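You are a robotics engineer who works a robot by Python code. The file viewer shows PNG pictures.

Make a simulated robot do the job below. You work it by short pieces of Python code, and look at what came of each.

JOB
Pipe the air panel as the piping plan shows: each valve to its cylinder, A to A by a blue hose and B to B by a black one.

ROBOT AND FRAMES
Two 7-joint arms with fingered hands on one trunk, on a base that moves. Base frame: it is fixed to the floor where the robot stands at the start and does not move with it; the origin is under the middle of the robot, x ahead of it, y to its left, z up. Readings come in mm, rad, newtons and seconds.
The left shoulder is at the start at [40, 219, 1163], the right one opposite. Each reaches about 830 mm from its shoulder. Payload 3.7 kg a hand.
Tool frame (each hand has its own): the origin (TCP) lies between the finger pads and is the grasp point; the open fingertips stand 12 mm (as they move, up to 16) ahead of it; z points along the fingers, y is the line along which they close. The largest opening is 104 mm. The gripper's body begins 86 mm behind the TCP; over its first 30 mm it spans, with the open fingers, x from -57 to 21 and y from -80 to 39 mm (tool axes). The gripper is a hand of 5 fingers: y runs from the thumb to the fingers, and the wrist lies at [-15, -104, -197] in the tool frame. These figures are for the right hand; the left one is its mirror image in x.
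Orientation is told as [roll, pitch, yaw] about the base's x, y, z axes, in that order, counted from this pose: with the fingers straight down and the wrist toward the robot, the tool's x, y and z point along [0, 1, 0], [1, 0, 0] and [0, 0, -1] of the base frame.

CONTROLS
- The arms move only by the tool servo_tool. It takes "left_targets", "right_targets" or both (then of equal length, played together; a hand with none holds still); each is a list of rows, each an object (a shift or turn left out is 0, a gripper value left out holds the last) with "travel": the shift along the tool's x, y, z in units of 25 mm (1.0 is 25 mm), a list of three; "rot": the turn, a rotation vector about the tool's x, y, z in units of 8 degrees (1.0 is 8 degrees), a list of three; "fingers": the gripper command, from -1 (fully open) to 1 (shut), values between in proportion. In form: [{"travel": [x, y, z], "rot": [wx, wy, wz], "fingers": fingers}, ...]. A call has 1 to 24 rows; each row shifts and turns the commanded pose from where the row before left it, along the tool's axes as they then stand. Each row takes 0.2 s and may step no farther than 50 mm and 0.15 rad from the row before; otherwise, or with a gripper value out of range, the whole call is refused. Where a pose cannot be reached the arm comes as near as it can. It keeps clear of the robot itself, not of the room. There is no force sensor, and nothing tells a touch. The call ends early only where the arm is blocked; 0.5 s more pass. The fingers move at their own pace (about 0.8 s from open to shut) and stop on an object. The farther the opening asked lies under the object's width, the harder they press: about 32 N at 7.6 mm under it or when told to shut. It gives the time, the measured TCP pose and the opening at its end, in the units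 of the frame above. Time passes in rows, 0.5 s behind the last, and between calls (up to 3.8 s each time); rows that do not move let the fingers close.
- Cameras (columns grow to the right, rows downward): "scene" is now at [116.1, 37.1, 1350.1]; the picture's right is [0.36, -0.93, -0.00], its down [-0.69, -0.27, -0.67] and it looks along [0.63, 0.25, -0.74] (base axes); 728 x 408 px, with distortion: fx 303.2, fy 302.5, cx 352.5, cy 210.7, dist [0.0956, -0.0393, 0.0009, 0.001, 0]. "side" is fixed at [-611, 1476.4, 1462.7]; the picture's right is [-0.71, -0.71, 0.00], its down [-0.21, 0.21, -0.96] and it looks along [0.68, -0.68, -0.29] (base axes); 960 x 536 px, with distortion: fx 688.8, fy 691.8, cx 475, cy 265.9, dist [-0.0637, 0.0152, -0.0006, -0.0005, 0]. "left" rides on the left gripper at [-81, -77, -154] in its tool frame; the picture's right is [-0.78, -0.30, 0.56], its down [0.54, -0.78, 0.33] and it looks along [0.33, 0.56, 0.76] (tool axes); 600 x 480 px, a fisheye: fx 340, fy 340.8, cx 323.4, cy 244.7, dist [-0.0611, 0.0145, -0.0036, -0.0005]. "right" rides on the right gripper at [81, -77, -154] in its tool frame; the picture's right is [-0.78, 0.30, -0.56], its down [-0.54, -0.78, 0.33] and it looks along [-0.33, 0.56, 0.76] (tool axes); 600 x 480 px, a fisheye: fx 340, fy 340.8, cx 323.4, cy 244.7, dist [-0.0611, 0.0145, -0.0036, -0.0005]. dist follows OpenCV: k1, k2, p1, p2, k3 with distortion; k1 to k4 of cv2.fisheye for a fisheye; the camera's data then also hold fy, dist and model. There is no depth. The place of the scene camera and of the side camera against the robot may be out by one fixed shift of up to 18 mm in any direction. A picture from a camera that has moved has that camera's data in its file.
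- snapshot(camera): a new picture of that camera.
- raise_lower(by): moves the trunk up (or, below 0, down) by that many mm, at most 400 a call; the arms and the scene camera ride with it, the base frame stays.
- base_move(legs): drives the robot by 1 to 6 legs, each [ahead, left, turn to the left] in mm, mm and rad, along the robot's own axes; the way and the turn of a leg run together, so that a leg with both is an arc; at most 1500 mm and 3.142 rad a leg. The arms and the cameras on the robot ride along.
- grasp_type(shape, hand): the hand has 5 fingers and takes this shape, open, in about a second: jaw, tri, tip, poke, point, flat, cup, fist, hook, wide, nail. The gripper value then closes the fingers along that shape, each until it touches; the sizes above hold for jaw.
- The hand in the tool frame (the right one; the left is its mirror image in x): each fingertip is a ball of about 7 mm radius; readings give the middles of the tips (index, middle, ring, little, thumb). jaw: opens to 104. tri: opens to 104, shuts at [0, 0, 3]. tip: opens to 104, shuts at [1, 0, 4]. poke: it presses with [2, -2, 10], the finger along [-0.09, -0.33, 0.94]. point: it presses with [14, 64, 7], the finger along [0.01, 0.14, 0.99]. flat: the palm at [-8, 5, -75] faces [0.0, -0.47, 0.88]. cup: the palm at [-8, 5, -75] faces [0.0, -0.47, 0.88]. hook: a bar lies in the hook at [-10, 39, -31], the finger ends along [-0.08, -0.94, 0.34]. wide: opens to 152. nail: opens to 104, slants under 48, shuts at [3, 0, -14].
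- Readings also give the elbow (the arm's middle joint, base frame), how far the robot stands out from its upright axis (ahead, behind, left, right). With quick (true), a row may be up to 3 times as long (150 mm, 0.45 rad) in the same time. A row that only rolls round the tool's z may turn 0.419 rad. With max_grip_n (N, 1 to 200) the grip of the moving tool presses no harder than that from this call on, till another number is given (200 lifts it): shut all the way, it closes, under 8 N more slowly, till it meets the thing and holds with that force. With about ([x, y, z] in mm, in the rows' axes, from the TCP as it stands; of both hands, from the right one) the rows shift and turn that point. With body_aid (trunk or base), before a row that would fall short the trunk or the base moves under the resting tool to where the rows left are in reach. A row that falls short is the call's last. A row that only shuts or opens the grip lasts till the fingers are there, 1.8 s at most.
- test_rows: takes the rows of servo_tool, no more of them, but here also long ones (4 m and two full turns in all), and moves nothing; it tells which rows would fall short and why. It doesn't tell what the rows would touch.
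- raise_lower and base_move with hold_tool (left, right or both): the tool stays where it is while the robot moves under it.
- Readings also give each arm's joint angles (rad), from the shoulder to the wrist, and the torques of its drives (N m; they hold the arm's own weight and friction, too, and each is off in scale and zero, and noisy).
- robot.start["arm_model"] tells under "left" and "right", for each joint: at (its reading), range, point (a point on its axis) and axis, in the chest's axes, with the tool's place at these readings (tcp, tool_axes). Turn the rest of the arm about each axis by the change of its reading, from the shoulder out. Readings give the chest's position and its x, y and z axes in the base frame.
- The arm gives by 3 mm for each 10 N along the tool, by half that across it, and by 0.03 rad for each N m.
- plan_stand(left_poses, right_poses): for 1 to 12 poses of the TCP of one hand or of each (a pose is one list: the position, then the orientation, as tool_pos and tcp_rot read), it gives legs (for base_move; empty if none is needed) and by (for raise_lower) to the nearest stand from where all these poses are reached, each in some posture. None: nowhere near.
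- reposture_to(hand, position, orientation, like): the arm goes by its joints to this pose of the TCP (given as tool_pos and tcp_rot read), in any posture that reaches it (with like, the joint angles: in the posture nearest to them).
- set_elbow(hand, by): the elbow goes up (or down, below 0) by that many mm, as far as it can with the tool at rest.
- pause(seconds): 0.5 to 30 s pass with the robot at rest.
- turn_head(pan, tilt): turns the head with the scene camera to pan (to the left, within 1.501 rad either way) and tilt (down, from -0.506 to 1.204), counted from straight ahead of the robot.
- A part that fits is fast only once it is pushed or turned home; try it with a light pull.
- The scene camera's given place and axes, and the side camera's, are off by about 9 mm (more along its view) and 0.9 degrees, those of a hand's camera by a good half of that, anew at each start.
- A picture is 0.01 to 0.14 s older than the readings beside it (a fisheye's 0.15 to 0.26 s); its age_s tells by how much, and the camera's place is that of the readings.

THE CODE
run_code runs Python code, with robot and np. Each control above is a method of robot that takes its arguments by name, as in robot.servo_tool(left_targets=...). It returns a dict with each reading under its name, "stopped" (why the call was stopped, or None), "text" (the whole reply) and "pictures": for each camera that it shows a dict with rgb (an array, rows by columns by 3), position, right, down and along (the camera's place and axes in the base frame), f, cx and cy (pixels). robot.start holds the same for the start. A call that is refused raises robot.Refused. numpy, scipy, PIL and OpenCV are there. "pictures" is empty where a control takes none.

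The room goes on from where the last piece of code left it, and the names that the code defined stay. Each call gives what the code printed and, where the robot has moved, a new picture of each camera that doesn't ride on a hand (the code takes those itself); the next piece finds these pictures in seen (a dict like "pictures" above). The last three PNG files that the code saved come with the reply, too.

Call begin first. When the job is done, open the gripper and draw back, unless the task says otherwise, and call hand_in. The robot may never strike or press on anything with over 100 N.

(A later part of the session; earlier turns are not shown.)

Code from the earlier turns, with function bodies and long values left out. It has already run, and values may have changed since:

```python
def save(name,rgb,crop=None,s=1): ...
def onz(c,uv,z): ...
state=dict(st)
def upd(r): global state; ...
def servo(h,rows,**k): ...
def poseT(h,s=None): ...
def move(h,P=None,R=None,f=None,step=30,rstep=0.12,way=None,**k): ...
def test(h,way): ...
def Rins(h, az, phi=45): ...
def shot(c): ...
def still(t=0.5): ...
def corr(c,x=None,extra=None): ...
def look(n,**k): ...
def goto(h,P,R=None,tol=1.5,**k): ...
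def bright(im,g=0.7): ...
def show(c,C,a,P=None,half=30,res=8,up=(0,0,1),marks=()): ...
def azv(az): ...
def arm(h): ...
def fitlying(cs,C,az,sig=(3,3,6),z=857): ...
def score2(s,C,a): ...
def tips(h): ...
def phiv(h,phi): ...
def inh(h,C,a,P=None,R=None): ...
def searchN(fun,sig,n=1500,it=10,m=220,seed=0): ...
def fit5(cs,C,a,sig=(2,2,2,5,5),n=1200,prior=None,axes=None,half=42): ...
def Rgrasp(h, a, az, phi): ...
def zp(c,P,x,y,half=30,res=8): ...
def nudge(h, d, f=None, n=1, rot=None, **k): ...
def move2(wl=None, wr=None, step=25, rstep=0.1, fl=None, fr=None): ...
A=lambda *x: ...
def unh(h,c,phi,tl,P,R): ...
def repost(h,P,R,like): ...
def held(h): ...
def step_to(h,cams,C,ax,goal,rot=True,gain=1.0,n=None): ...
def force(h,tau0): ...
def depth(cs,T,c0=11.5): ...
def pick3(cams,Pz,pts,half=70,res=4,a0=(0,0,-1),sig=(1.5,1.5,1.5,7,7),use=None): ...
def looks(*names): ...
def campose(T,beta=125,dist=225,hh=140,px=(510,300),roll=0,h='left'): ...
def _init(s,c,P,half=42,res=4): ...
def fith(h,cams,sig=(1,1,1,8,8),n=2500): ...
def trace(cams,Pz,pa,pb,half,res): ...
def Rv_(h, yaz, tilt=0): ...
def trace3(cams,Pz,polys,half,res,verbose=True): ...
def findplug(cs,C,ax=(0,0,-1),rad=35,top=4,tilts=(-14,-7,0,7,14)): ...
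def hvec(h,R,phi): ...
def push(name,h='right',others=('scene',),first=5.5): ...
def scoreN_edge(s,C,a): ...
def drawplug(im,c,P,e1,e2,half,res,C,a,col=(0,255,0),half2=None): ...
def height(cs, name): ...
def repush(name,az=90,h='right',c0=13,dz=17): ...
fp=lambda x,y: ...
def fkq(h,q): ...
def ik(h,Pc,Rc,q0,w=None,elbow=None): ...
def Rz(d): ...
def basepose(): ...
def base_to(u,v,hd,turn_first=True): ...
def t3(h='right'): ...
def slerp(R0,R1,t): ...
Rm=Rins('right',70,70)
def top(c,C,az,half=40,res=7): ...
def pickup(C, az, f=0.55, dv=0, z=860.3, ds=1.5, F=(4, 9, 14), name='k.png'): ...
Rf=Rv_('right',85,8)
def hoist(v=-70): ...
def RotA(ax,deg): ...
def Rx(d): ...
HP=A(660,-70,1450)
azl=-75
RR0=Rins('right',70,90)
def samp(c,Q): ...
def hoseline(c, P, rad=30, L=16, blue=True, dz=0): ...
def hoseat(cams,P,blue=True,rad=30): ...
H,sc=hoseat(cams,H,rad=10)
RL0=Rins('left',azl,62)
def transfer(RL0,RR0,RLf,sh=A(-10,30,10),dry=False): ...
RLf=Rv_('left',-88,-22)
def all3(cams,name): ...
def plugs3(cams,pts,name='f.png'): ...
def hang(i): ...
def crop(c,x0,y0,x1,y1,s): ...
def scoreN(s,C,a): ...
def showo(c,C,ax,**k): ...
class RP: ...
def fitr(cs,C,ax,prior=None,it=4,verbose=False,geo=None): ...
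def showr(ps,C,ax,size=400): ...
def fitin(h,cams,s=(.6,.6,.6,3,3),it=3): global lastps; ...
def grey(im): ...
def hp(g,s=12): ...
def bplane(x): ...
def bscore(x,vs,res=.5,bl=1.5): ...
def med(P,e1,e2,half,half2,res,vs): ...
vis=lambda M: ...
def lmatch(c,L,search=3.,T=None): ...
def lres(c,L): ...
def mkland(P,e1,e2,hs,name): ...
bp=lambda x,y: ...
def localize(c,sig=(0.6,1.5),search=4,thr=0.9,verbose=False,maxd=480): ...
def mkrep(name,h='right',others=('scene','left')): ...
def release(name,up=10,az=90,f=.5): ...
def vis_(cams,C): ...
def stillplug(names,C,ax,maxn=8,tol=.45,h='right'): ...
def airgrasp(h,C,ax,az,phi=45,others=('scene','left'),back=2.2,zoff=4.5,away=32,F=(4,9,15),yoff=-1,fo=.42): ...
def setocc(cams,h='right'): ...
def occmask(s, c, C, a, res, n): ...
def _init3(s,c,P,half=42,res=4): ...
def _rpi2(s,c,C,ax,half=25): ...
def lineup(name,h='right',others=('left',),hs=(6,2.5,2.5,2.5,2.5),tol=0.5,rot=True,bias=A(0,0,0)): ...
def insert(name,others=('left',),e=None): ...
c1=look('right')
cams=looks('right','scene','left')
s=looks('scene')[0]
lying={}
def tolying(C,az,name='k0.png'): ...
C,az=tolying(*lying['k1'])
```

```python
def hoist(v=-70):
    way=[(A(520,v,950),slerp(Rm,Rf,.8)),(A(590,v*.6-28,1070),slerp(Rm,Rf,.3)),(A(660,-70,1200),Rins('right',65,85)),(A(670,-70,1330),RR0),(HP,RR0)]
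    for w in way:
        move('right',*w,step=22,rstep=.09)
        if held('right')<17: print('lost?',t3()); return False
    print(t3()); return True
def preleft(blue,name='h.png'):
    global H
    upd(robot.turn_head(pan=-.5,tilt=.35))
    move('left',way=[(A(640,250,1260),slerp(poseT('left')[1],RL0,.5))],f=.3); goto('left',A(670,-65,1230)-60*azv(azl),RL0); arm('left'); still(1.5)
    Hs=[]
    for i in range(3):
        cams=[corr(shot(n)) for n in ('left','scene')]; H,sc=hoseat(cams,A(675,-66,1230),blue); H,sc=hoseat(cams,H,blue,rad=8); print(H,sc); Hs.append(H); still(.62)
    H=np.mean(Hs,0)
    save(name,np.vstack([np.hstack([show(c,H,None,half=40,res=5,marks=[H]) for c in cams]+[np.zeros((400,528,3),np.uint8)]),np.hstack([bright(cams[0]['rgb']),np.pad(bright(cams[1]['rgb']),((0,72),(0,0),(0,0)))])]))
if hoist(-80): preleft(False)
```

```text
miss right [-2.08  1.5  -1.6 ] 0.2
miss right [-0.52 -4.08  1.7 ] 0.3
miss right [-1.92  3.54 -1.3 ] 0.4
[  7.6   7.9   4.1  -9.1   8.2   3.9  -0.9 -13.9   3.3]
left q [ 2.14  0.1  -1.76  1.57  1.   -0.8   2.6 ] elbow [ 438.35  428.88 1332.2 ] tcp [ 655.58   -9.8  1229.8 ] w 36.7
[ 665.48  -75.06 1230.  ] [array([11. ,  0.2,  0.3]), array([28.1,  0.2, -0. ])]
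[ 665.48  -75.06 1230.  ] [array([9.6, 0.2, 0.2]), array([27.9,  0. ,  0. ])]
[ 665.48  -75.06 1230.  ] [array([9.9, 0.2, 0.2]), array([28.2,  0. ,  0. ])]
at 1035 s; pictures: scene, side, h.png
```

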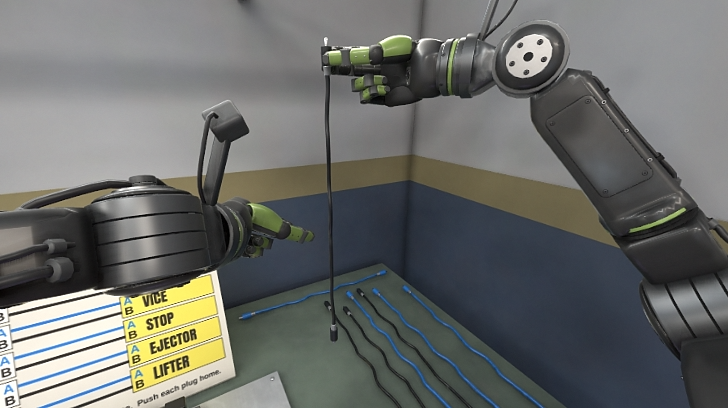

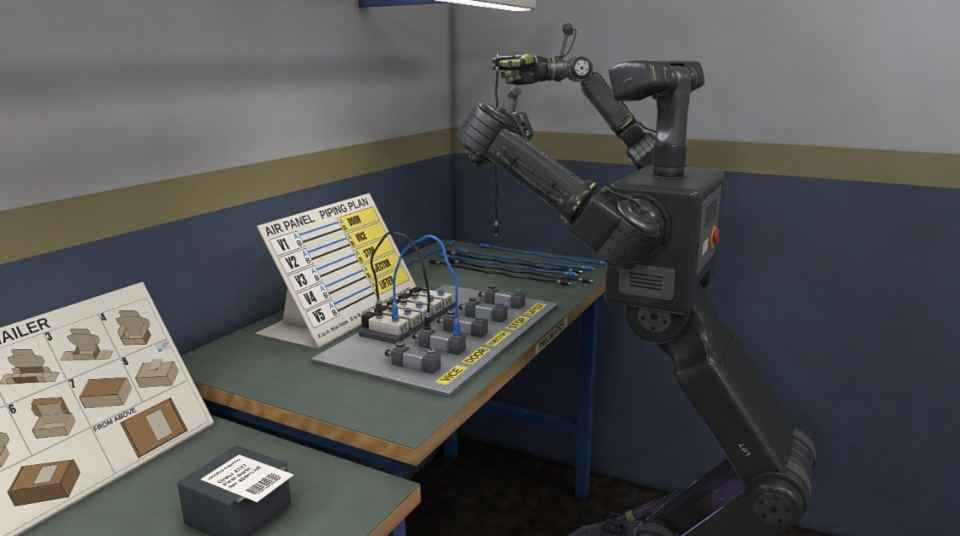

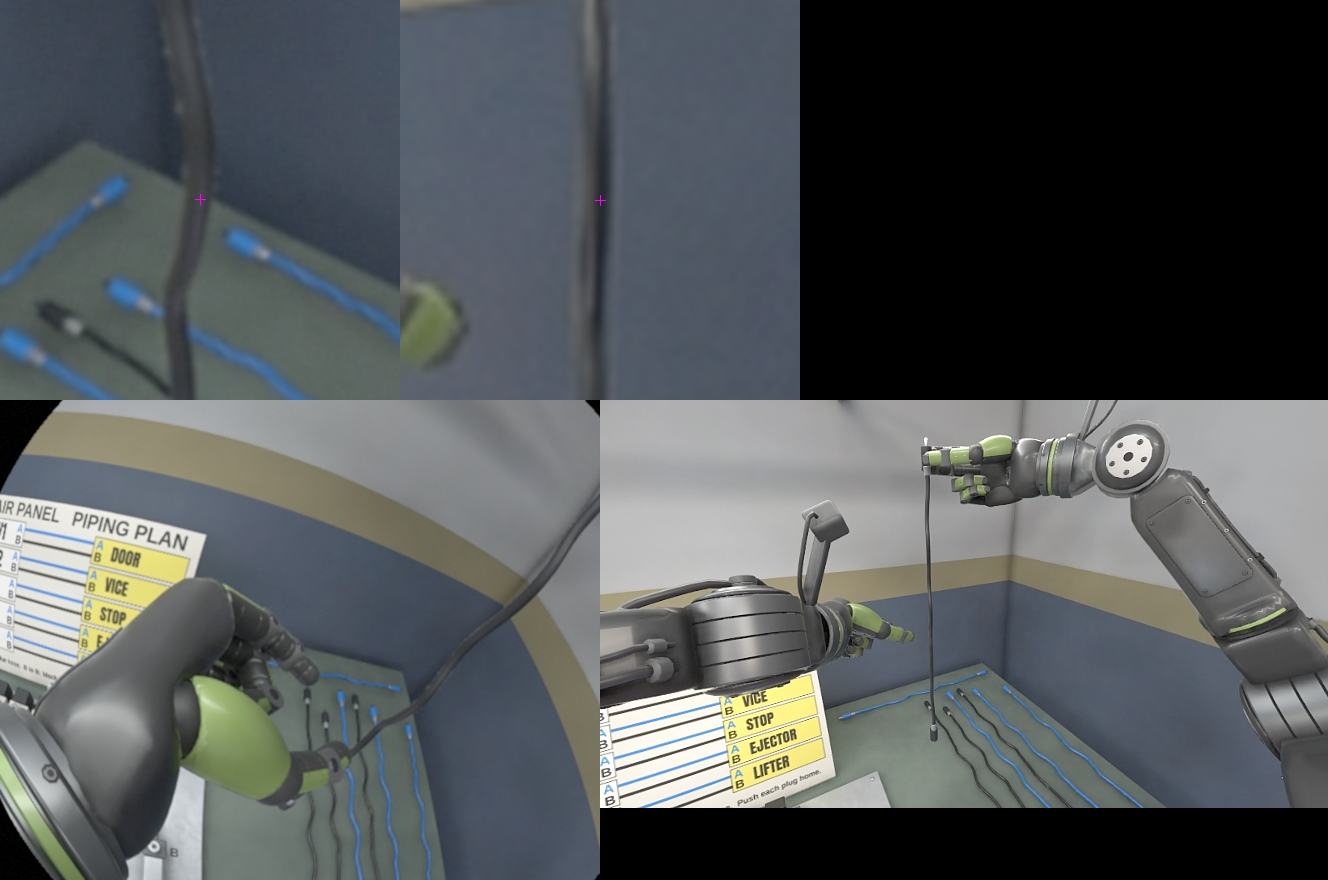

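```python
def takeleft(H,name='h2.png',dz=1.):
    goto('left',H-40*azv(azl),RL0,step=15); goto('left',H-RL0@A(0,0,dz),RL0,step=12,tol=1); still(.7)
    c0=corr(shot('left')); servo('left',[{'fingers':1}],max_grip_n=4); still(.6); print(tips('left')[0].ravel(),state['left_grip_width']); arm('left')
    cams=[c0]+[corr(shot(n)) for n in ('left','scene')]; save(name,np.hstack([show(c,H,None,half=35,res=6,marks=[H]) for c in cams]))
def transfer(RLf,sh=A(-10,80,-20),dry=False):
    PL,RL_=poseT('left'); PR,RR_=poseT('right'); r0=np.linalg.norm(PR-PL); wl=[];wr=[]
    for th,dr,k in ((15,3,1),(30,6,1),(45,9,1),(60,12,1),(75,15,1),(90,19,1),(105,24,.97)):
        t=min(1,th/90); pl=PL+t*sh; wl.append((pl,slerp(RL_,RLf,t)))
        wr.append((pl+(r0-dr)*A(-np.sin(np.radians(th)),0,np.cos(np.radians(th)))+(1-t)*A(*(PR-PL)[:2],0),RotA([0,1,0],-th*k)@RR_))
    if dry: a=test('left',wl); b=test('right',wr); print(a[:200].split('\n')[0]); print(b[:200].split('\n')[0]); return a.startswith('every') and b.startswith('every')
    move2(wl,wr,step=18,rstep=.09); print(t3()); arm('left'); arm('right')
takeleft(H+A(-1,1,0)); transfer(RLf,dry=True)
```

```text
[-1.7  4.2  4.2 -0.4 -5.7  2.7] 0.0
left q [ 2.05 -0.1  -1.66  1.32  1.   -0.87  2.49] elbow [ 447.47  362.62 1306.9 ] tcp [ 665.43  -72.   1231.  ] w 0.0
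every row is in reach
every row is in reach
at 1043 s; pictures: scene, side, h2.png
```

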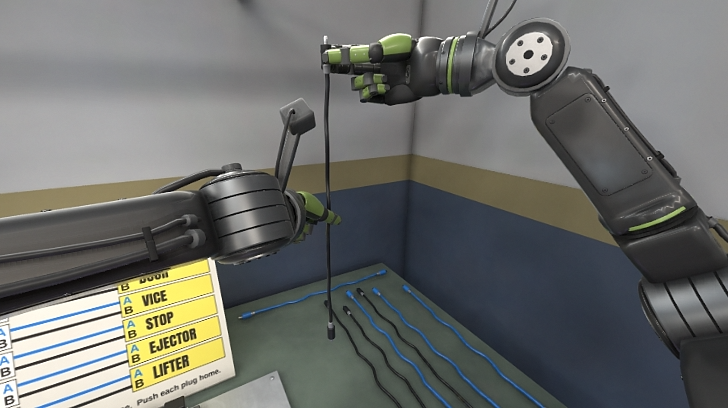

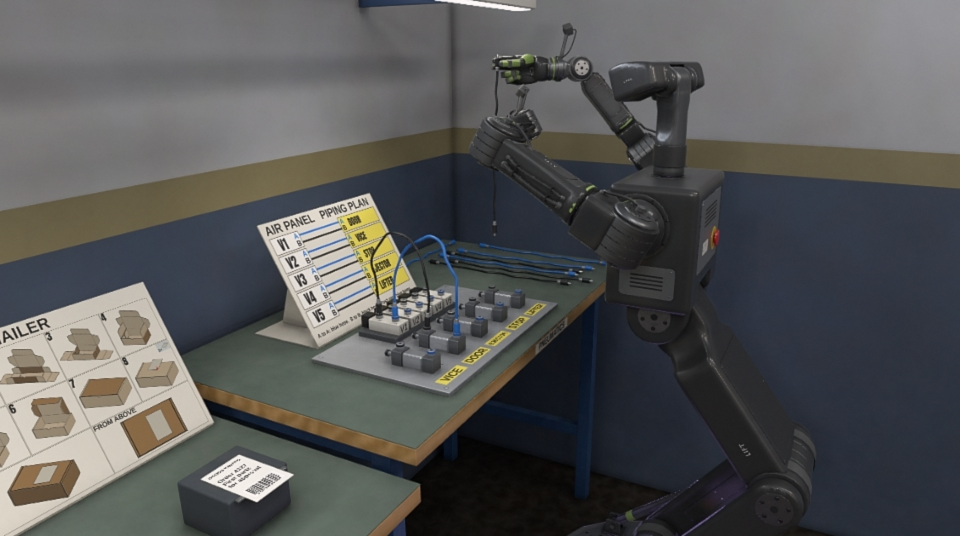

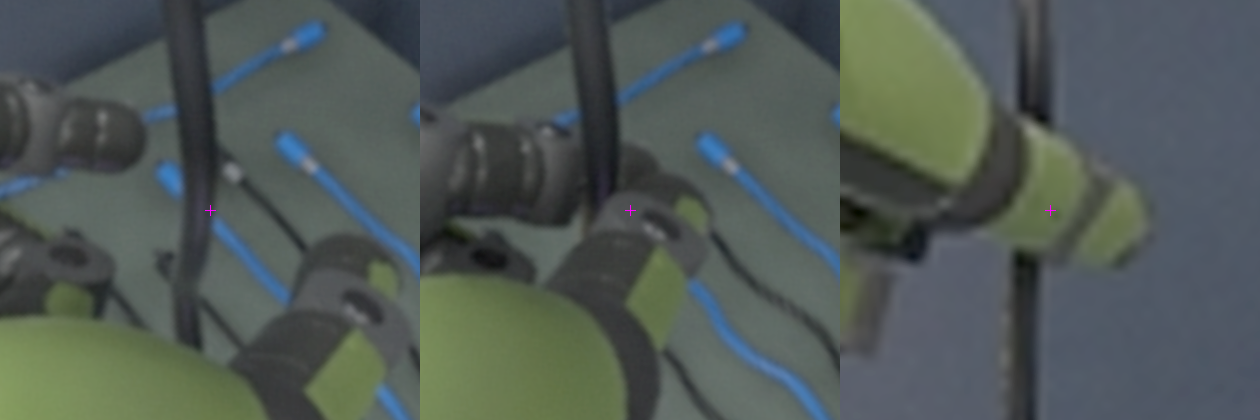

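```python
def finishover(name='h3.png'):
    transfer(RLf); upd(robot.turn_head(pan=0,tilt=.75))
    servo('right',[{'fingers':.4},{},{}]); P,R=poseT('right')
    move('right',way=[(P+A(-10,-60,10),R),(A(530,-90,1160),RotA([0,1,0],-50)@Rins('right',80,70)),(A(600,-90,1080),Rins('right',90,45))])
    upd(robot.grasp_type(shape='tip',hand='right')); servo('right',[{'fingers':.42},{}],max_grip_n=4)
    cams=looks('left','right','scene'); all3(cams,name); return cams
cams=finishover()
```

```text
[  8.2   7.8   2.9  -7.3   8.9   3.3  -0.1 -14.4   3. ]
left q [ 1.84 -0.04 -1.33  0.79  2.24 -1.08 -0.71] elbow [ 469.64  381.77 1254.5 ] tcp [ 656.05    6.79 1213.1 ] w 0.0
right q [ 0.79  1.12 -1.13  1.83  0.62  1.53  0.8 ] elbow [ 276.12 -296.69 1065.1 ] tcp [ 467.38    8.42 1160.  ] w 5.7
miss right [ 3.41 -0.46  0.9 ] 0.3
at 1062 s; pictures: scene, side, h3.png
```

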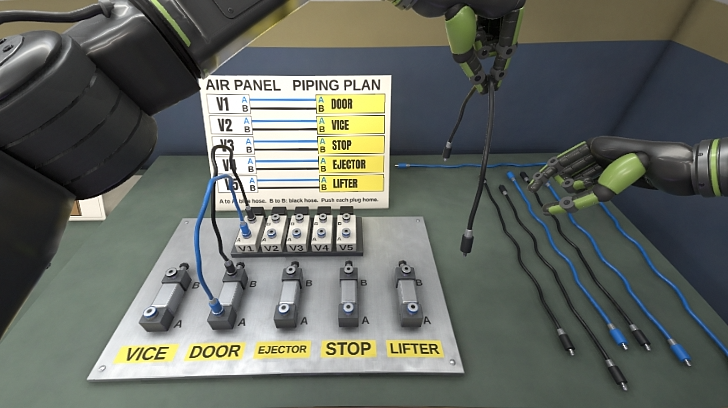

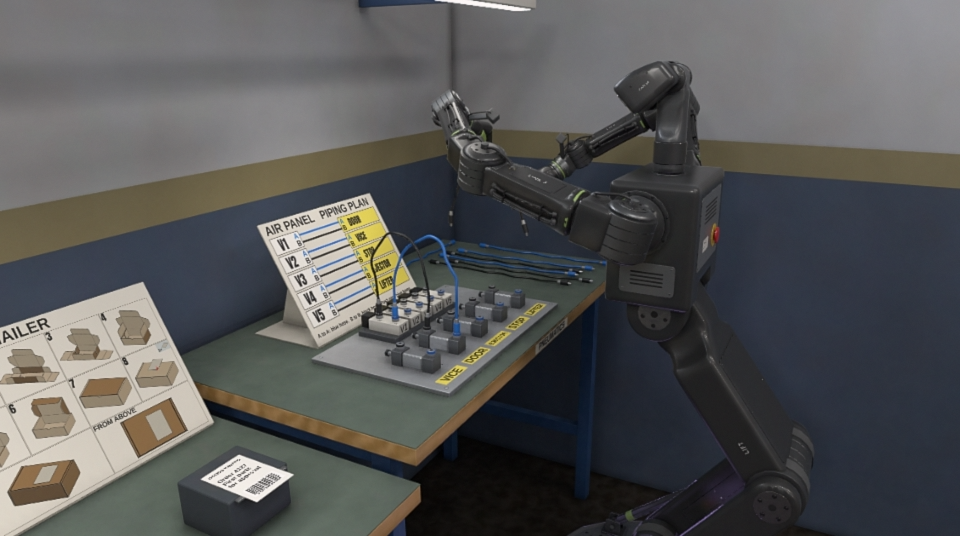

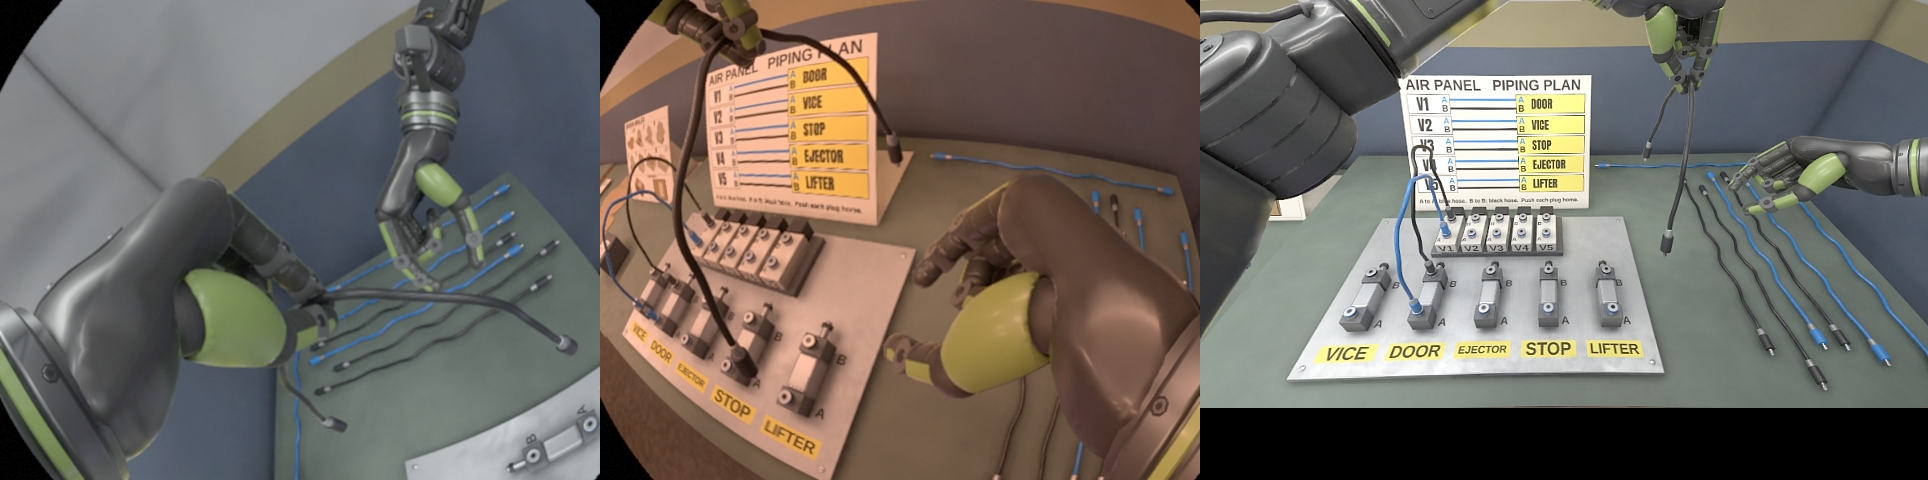

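```python
arm('right')
pl=plugs3(cams,[[(567,345),(143,365),(467,242)],[(335,425),(295,150),(447,150)]])
PL,RL=poseT('left'); rel=[((C-PL)@RL,ax@RL) for C,ax in pl]
d=pl[1][0]-pl[0][0]; print(np.degrees(np.arctan2(d[1],d[0])),np.linalg.norm(d))
print(robot.start['arm_model']['left'] if False else [j['range'] for j in robot.start['arm_model']['left']['joints']] if 'joints' in robot.start['arm_model']['left'] else robot.start['arm_model']['left'])
```

```text
right q [-0.28  2.24 -0.09  1.88  0.27  0.46  2.59] elbow [ 232.47 -269.13 1353.  ] tcp [ 596.99  -89.24 1078.9 ] w 30.1
[ 536.18   24.67 1050.61] [-0.33  0.01 -0.94] [67, 102, 148] rel left [-119.97   17.91 -162.19] 202.5276204832795
[ 769.37   -5.3  1045.18] [-0.05  0.   -1.  ] [83, 107, 101] rel left [ 113.23  -12.05 -167.62] 202.63600641458058
-7.3228313860894625 235.17193189142412
{'at': [1.494, 0.97913, -0.67963, 1.85057, 1.25995, -1.90747, 0.6435], 'range': [[-1.15192, 2.96706], [-0.40143, 2.56563], [-2.56563, 2.56563], [0.03491, 2.51327], [-2.86234, 2.86234], [-2.00713, 2.00713], [-3.00197, 3.00197]], 'point': [[37.6, 149.9, 0.8], [37.6, 218.5, 0.8], [90.5, 297.5, -3.1], [225.5, 474.7, 2.5], [277.1, 435.7, 73.1], [357.2, 322.9, 216.3], [390.4, 322.9, 172.5]], 'axis': [[0.0, -1.0, -0.0006], [0.0747, -0.0006, 0.9972], [-0.5561, -0.8301, 0.0412], [0.5969, -0.4334, -0.6752], [-0.4022, 0.5665, -0.7193], [-0.4783, -0.7999, -0.3625], [-0.6039, 0.0, 0.797]], 'slides': [False, False, False, False, False, False, False], 'tcp': [462.1, 307.9, 19.4], 'tool_axes': [[0.0002, 1.0, 0.0002], [1.0, -0.0002, 0.0027], [0.0027, 0.0002, -1.0]]}
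at 1062 s; pictures: f.png
```

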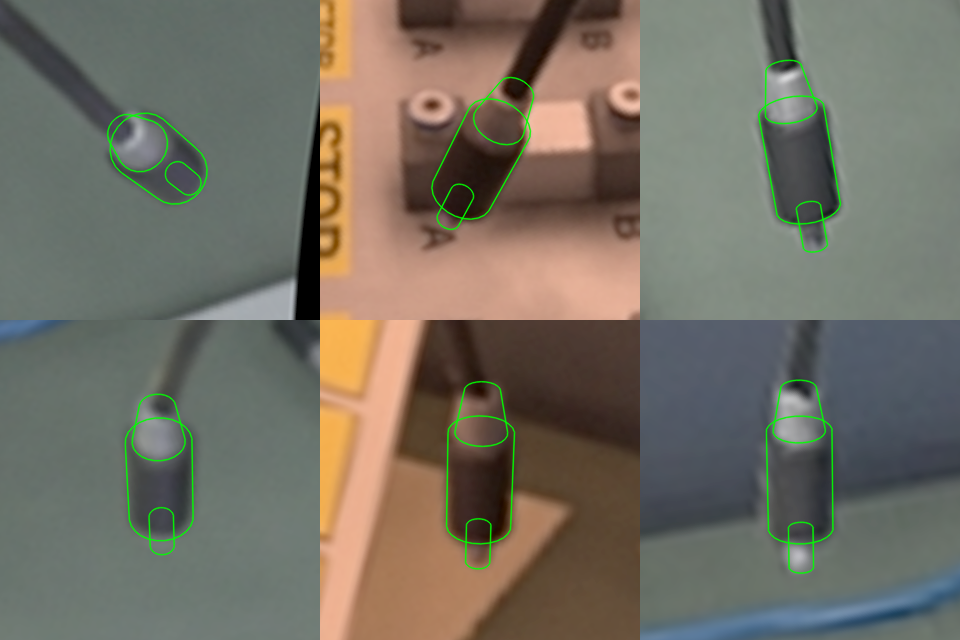

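```python
goto('left',A(620,60,1330),poseT('left')[1],step=15); arm('left')
base_to(175,400,0); arm('left'); arm('right')
RL=Rv_('left',-130,-20); print(test('left',[(A(665,412,1325),RL),(A(665,412,1100),RL)]))
```

```text
left q [ 2.04  0.04 -1.25  0.78  2.29 -1.27 -0.59] elbow [ 447.87  408.72 1316.  ] tcp [ 619.33   60.78 1329.8 ] w 0.0
base (array([ 176.19,  402.89, 1168.3 ]), np.float64(0.007109019819584418)) [558.0, 340.0, 290.0, 541.0]
left q [ 2.04  0.04 -1.25  0.78  2.29 -1.27 -0.59] elbow [ 494.58  617.59 1313.7 ] tcp [ 669.52  273.5  1328.4 ] w 0.0
right q [-0.28  2.24 -0.09  1.88  0.27  0.46  2.59] elbow [ 287.24  -63.66 1348.3 ] tcp [ 650.05  123.65 1079.7 ] w 30.1
left hand would fall short: row 1, 2, 3 (row 1: joint 4 at its end (1 is at the shoulder); short by 6.0 mm and 0.035 rad; another posture of the arm reaches the last pose; with body_aid the robot looks for a place from which the rows are in reach)
left fingertips at the last pose, as now bent (base frame): [[512.0, 583.0, 1098.0], [533.0, 604.0, 1151.0], [549.0, 600.0, 1158.0], [561.0, 600.0, 1162.0], [517.0, 590.0, 1096.0]]
at 1067 s; pictures: scene, side
```

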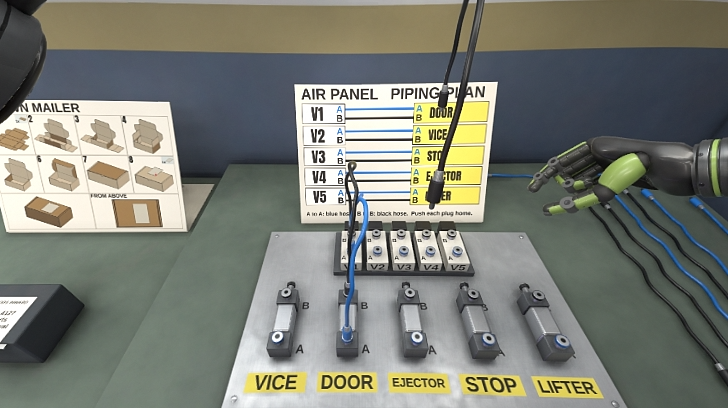

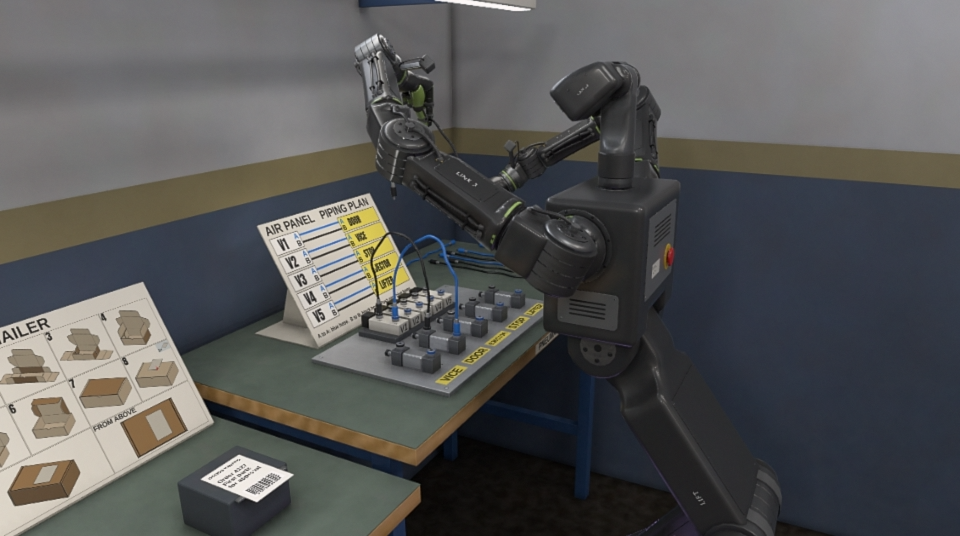

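```python
wl=[(A(650,405,1325),Rv_('left',-108,-20)),(A(652,407,1250),Rv_('left',-120,-20)),(A(660,410,1180),Rv_('left',-128,-20)),(A(662,412,1100),Rv_('left',-130,-20))]
print(test('left',wl))
move('left',*wl[0],step=12,rstep=.05); arm('left')
goto('right',A(560,0,1120),poseT('right')[1])
try: r=repost('right',A(560,0,1120),Rins('right',80,45),[0.65,1.0,-0.5,1.9,1.5,-1.1,0.8])
except robot.Refused as e: print(e)
arm('right')
```

```text
every row is in reach
left fingertips at the last pose, as now bent (base frame): [[509.0, 581.0, 1099.0], [530.0, 603.0, 1151.0], [546.0, 599.0, 1158.0], [558.0, 599.0, 1163.0], [514.0, 589.0, 1096.0]]
left q [ 1.99  0.18 -1.13  0.66  2.41 -1.75 -0.92] elbow [ 496.17  664.89 1307.5 ] tcp [ 648.86  402.58 1325.7 ] w 0.0
right q [ 1.49  1.85 -1.23  1.9   2.2  -0.97  0.4 ] elbow [ 143.85 -128.37 1179.8 ] tcp [ 560.51   -0.29 1120.3 ] w 29.8
at 1077 s; pictures: scene, side
```

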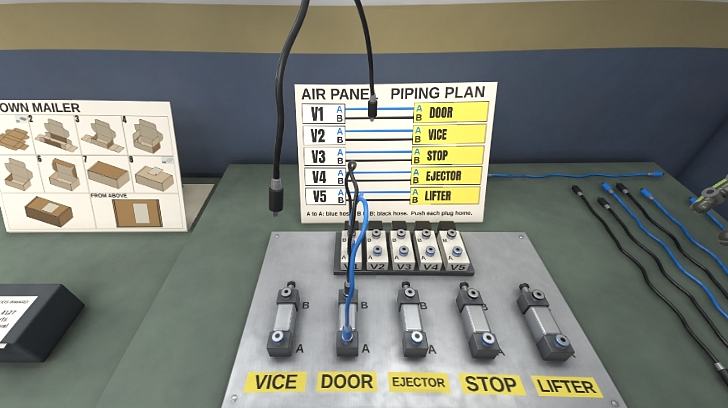

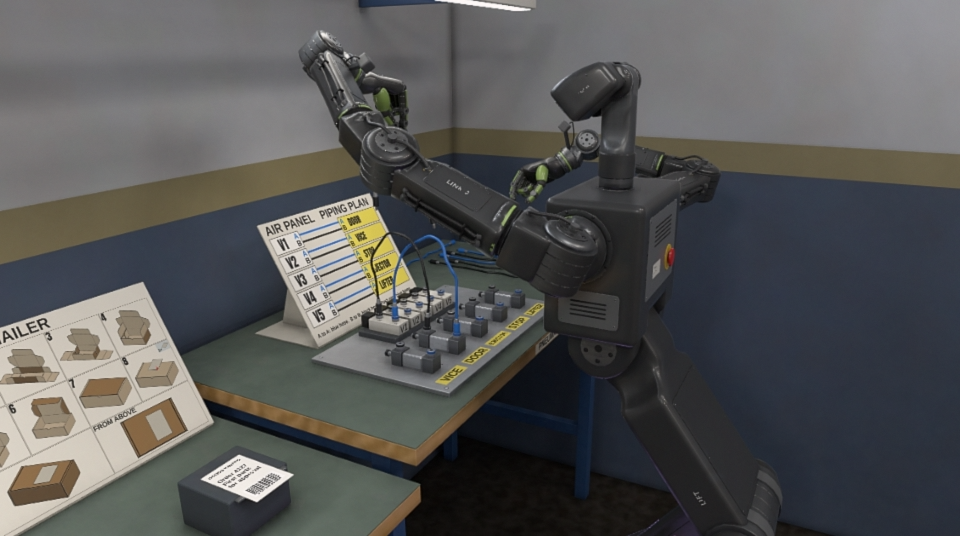

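```python
move('right',A(700,180,1040),Rins('right',90,45)); arm('right')
move('left',way=wl[1:3],step=10,rstep=.04); goto('left',A(660,411,1150),Rv_('left',-129,-20),step=6); still(1)
cams=looks('right','scene','left'); all3(cams,'d5.png'); arm('left')
```

```text
miss right [ 2.81 -1.7   3.  ] 0.5
right q [ 1.35  1.23 -1.31  1.81  1.76 -0.7   0.73] elbow [ 335.48 -108.   1148.5 ] tcp [ 697.19  181.7  1037.  ] w 29.8
left q [ 1.66  0.17 -1.16  0.74  2.36 -1.87 -1.35] elbow [ 526.24  659.25 1207.6 ] tcp [ 660.3   411.63 1150.3 ] w 0.0
at 1087 s; pictures: scene, side, d5.png
```

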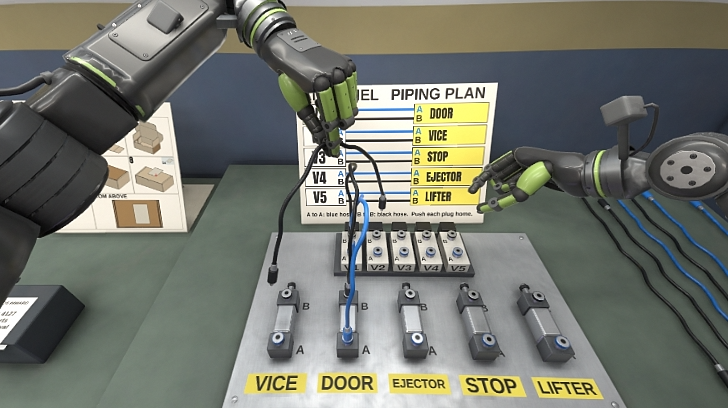

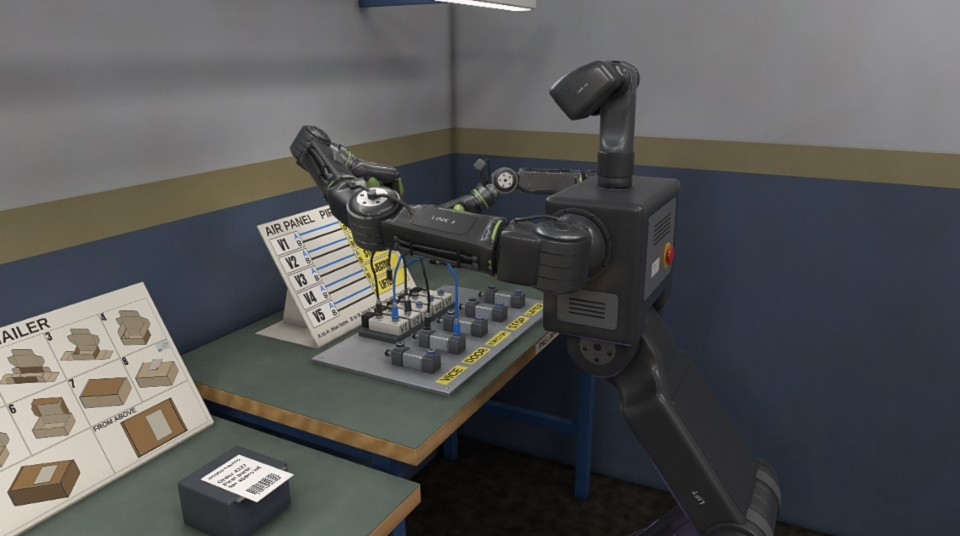

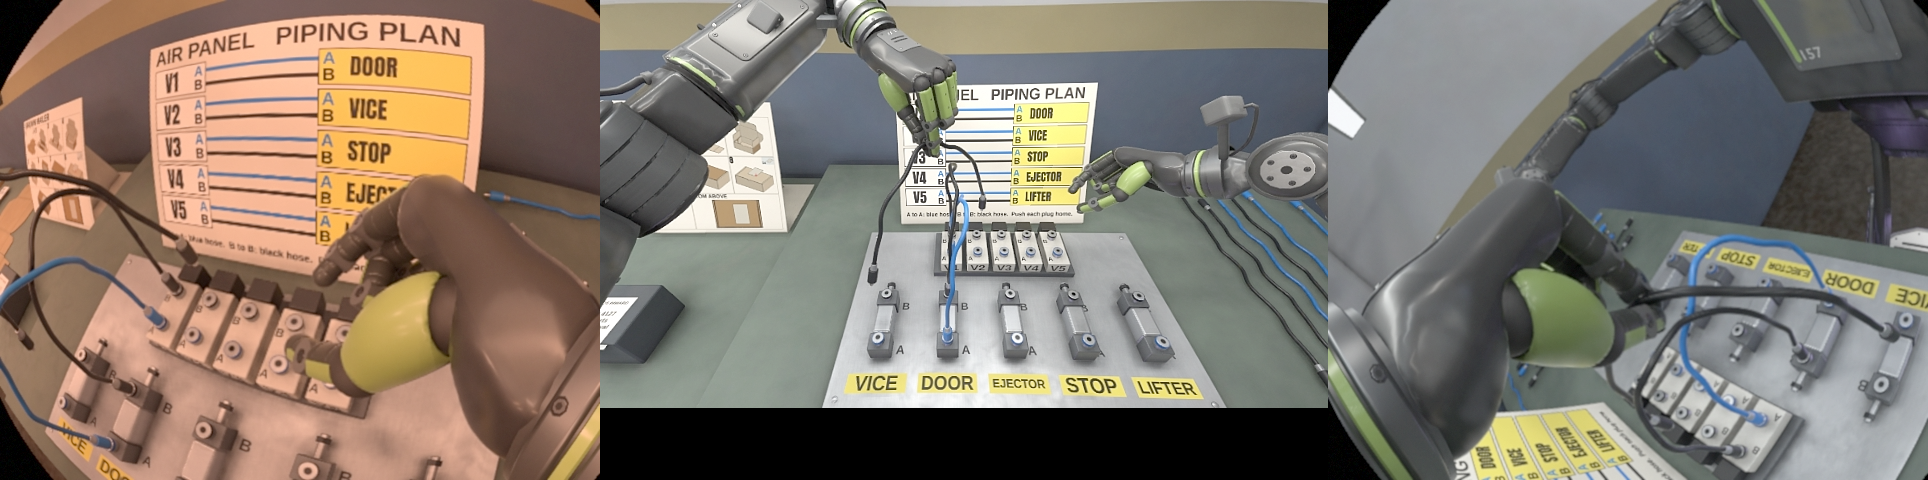

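```python
goto('left',A(658,412,1120),Rv_('left',-129,-20),step=5); move('right',A(730,245,1015),Rins('right',90,45)); still(1.5)
def seek(i,names=('right','scene'),rad=22,name='f.png'):
    cams=looks('right','scene','left'); cs=[c for c in cams if c['name'] in names]; C0,a0=hang(i); setocc(cams)
    C,ax,f=findplug(vis_(cs,C0),C0,a0,rad=rad); print('expected',C0,a0,'found',C,ax,f); C,ax,f,ps=fitr(vis_(cs,C),C,ax); print(C,ax,f)
    all3(cams,'e_'+name); save(name,np.hstack([show(c,C,ax,half=45,res=5) for c in vis_(cams,C)])); return C,ax
C,ax=seek(1)
```

```text
miss right [-3.54  0.48  0.5 ] 0.3
expected [737.25 335.7  951.25] [-0.02  0.06 -1.  ] found [738.61 329.58 955.24] [-0.01 -0.02 -1.  ] [82, 125]
[738.36 329.59 954.64] [ 0.01 -0.01 -1.  ] [0.47, 0.73]
at 1093 s; pictures: scene, side, e_f.png, f.png
```

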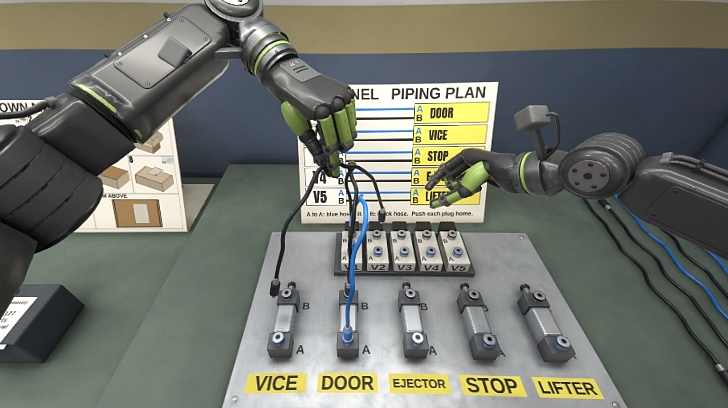

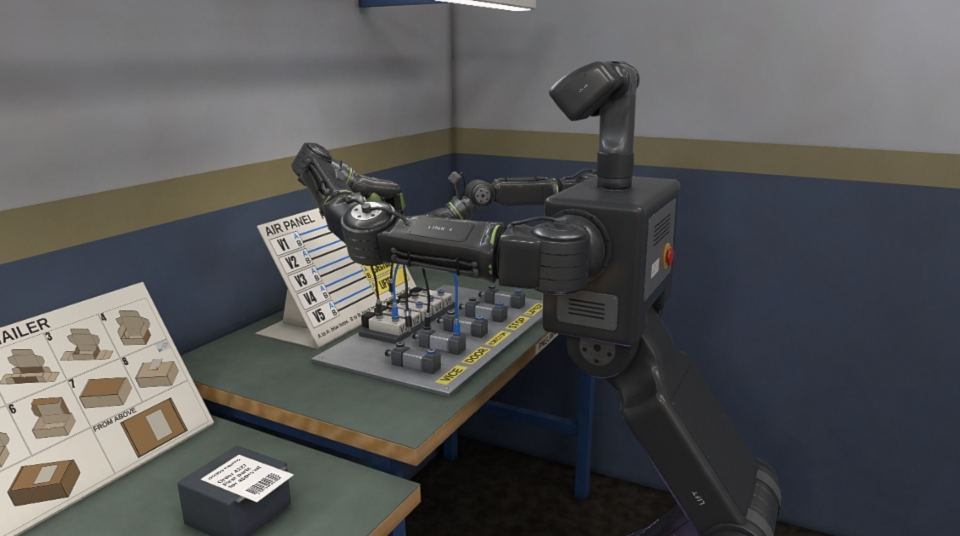

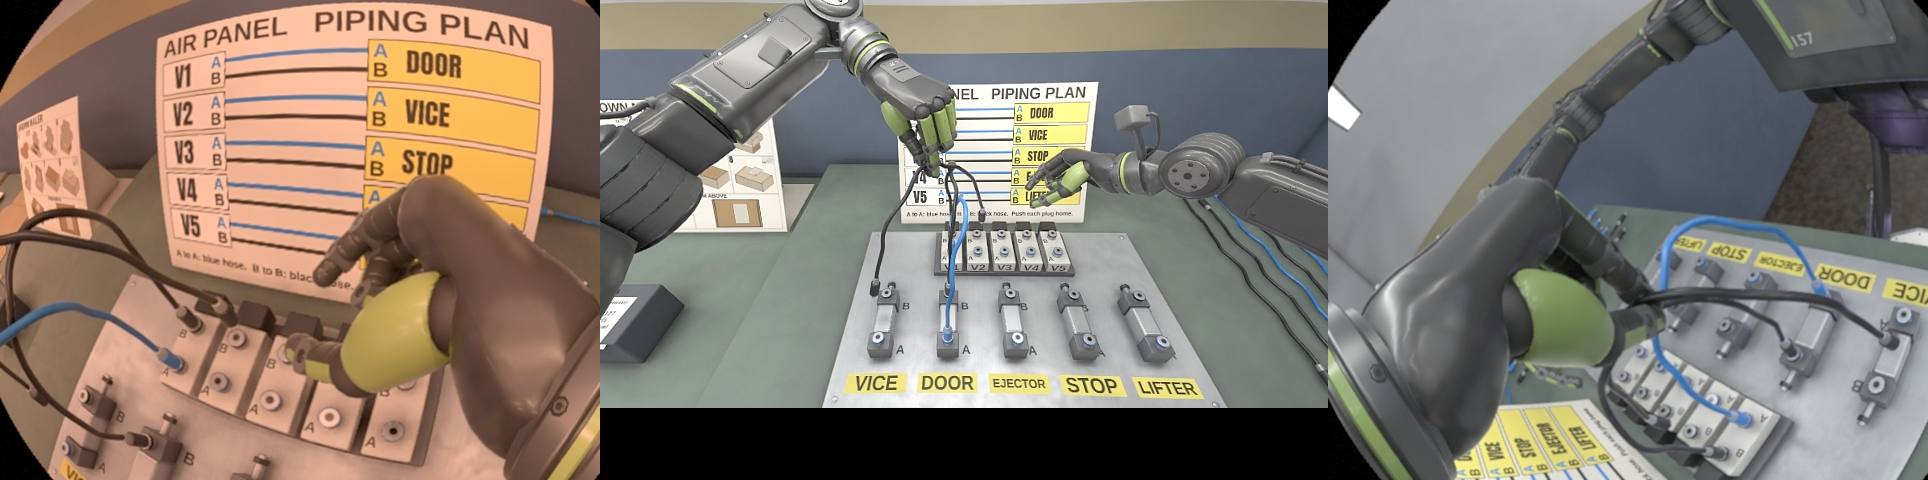

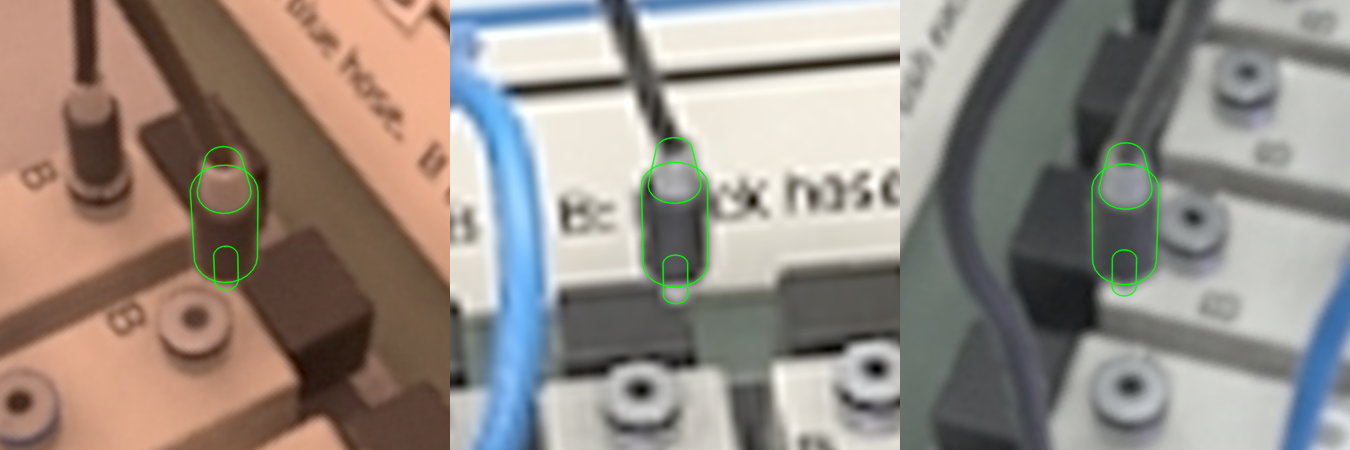

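```python
ok=airgrasp('right',C,ax,90); arm('right'); print(ok)
```

```text
near [738.43 329.68 954.34] (array([19.01, -0.94, 28.45]), 45.2, -0.7) [0.54, 0.92, 0.46]
in [738.45 329.58 954.44] (array([-1.31, -0.14,  6.19]), 45.2, -0.0) [0.53, 1.03, 0.4]
F 4 [  1.3  13.2   4.   -1.3 -11.3   3. ] 10.7
F 9 [  1.3  13.2   4.    0.8 -10.3   2.5] 8.1
F 15 [  3.4  11.6   4.1   0.8 -10.3   2.5] 7.7
held [array([-0.36,  1.76,  6.37]), 45.7, 6.5] [0.63, 1.27, 0.33]
right q [ 1.32  0.84 -1.47  1.75  1.13 -0.56  1.32] elbow [ 434.07  -36.92 1107.8 ] tcp [738.57 326.64 959.2 ] w 7.3
True
at 1101 s; pictures: scene, side, g.png
```

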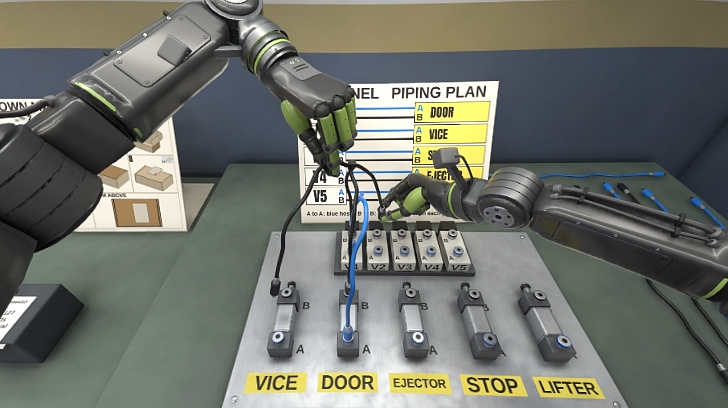

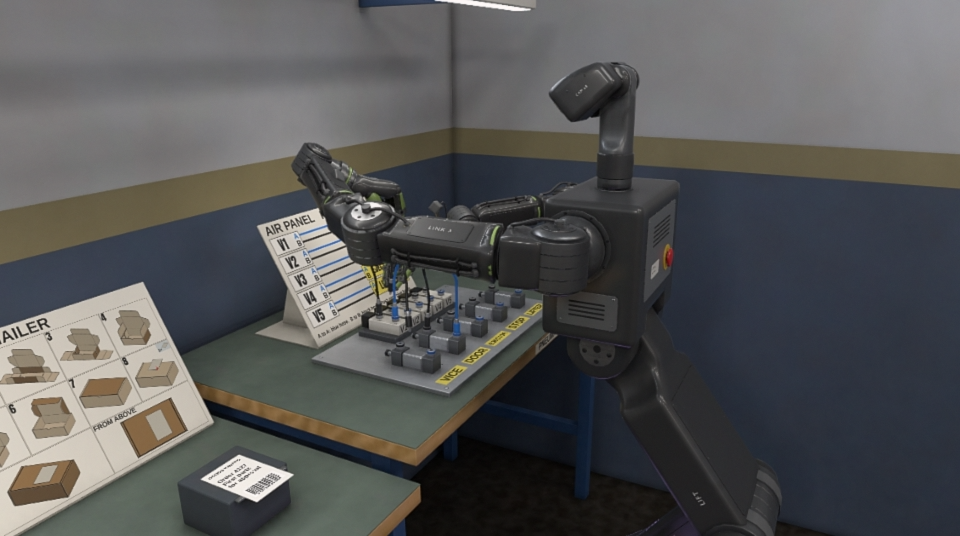

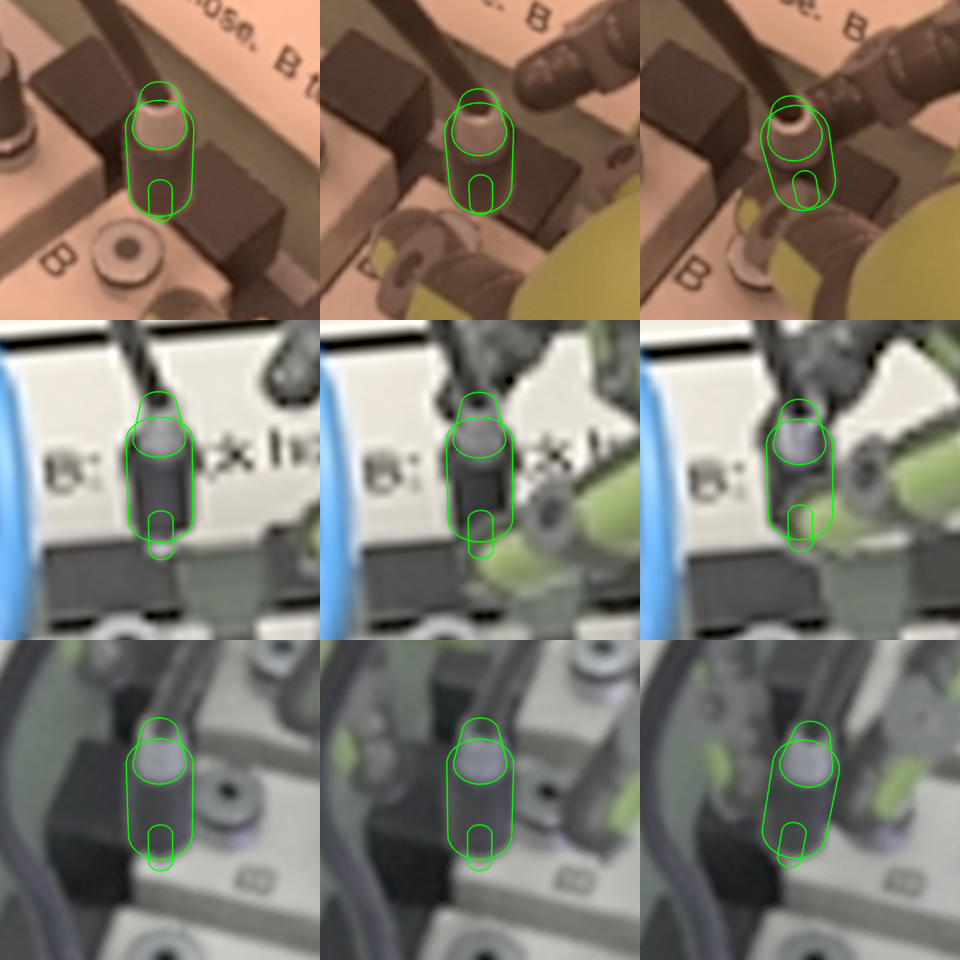

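```python
def both(dl,dr,step=8): move2([(poseT('left')[0]+dl,poseT('left')[1])],[(poseT('right')[0]+dr,poseT('right')[1])],step=step); still(.6)
both(A(-2,2,-22),A(-4,6,-14))
e=lineup('V2B',others=('scene','left'),hs=(4,2.5,2.5,2.5,2.5))
if np.hypot(*e[:2])<.7: ok=insert('V2B',others=('scene','left'),e=e); print(ok)
```

```text
start [array([0.26, 2.11, 6.29]), 46.9, 1.4] [0.53, 1.48, 0.37] [ 3.47 -0.45 11.02]
1104.0 [-0.07 -0.01 -1.  ] [array([1.14, 1.72, 6.27]), 47.3, -2.8] [0.64, 1.03, 0.3] tip-port [-1.77  0.24  4.99]
1105.2 [-0.05 -0.   -1.  ] [array([1.06, 1.79, 6.26]), 46.8, -1.8] [0.74, 0.98, 0.3] tip-port [-0.21 -0.5   3.81]
1109.9 [-0.04 -0.04 -1.  ] [array([0.07, 1.4 , 5.81]), 48.7, -1.4] [0.72, 0.83, 0.31] tip-port [-0.21 -2.07  2.47]
1111.4 [-0.03 -0.05 -1.  ] [array([-0.49,  0.76,  5.59]), 49.3, -0.6] [0.75, 0.96, 0.29] tip-port [-0.79 -1.19  2.37]
1116.8 [-0.   -0.06 -1.  ] [array([-0.8 ,  0.79,  5.57]), 50.3, 1.0] [0.6, 0.89, 0.27] tip-port [-0.71 -0.65  2.82]
at 1117 s; pictures: scene, side, l.png
```

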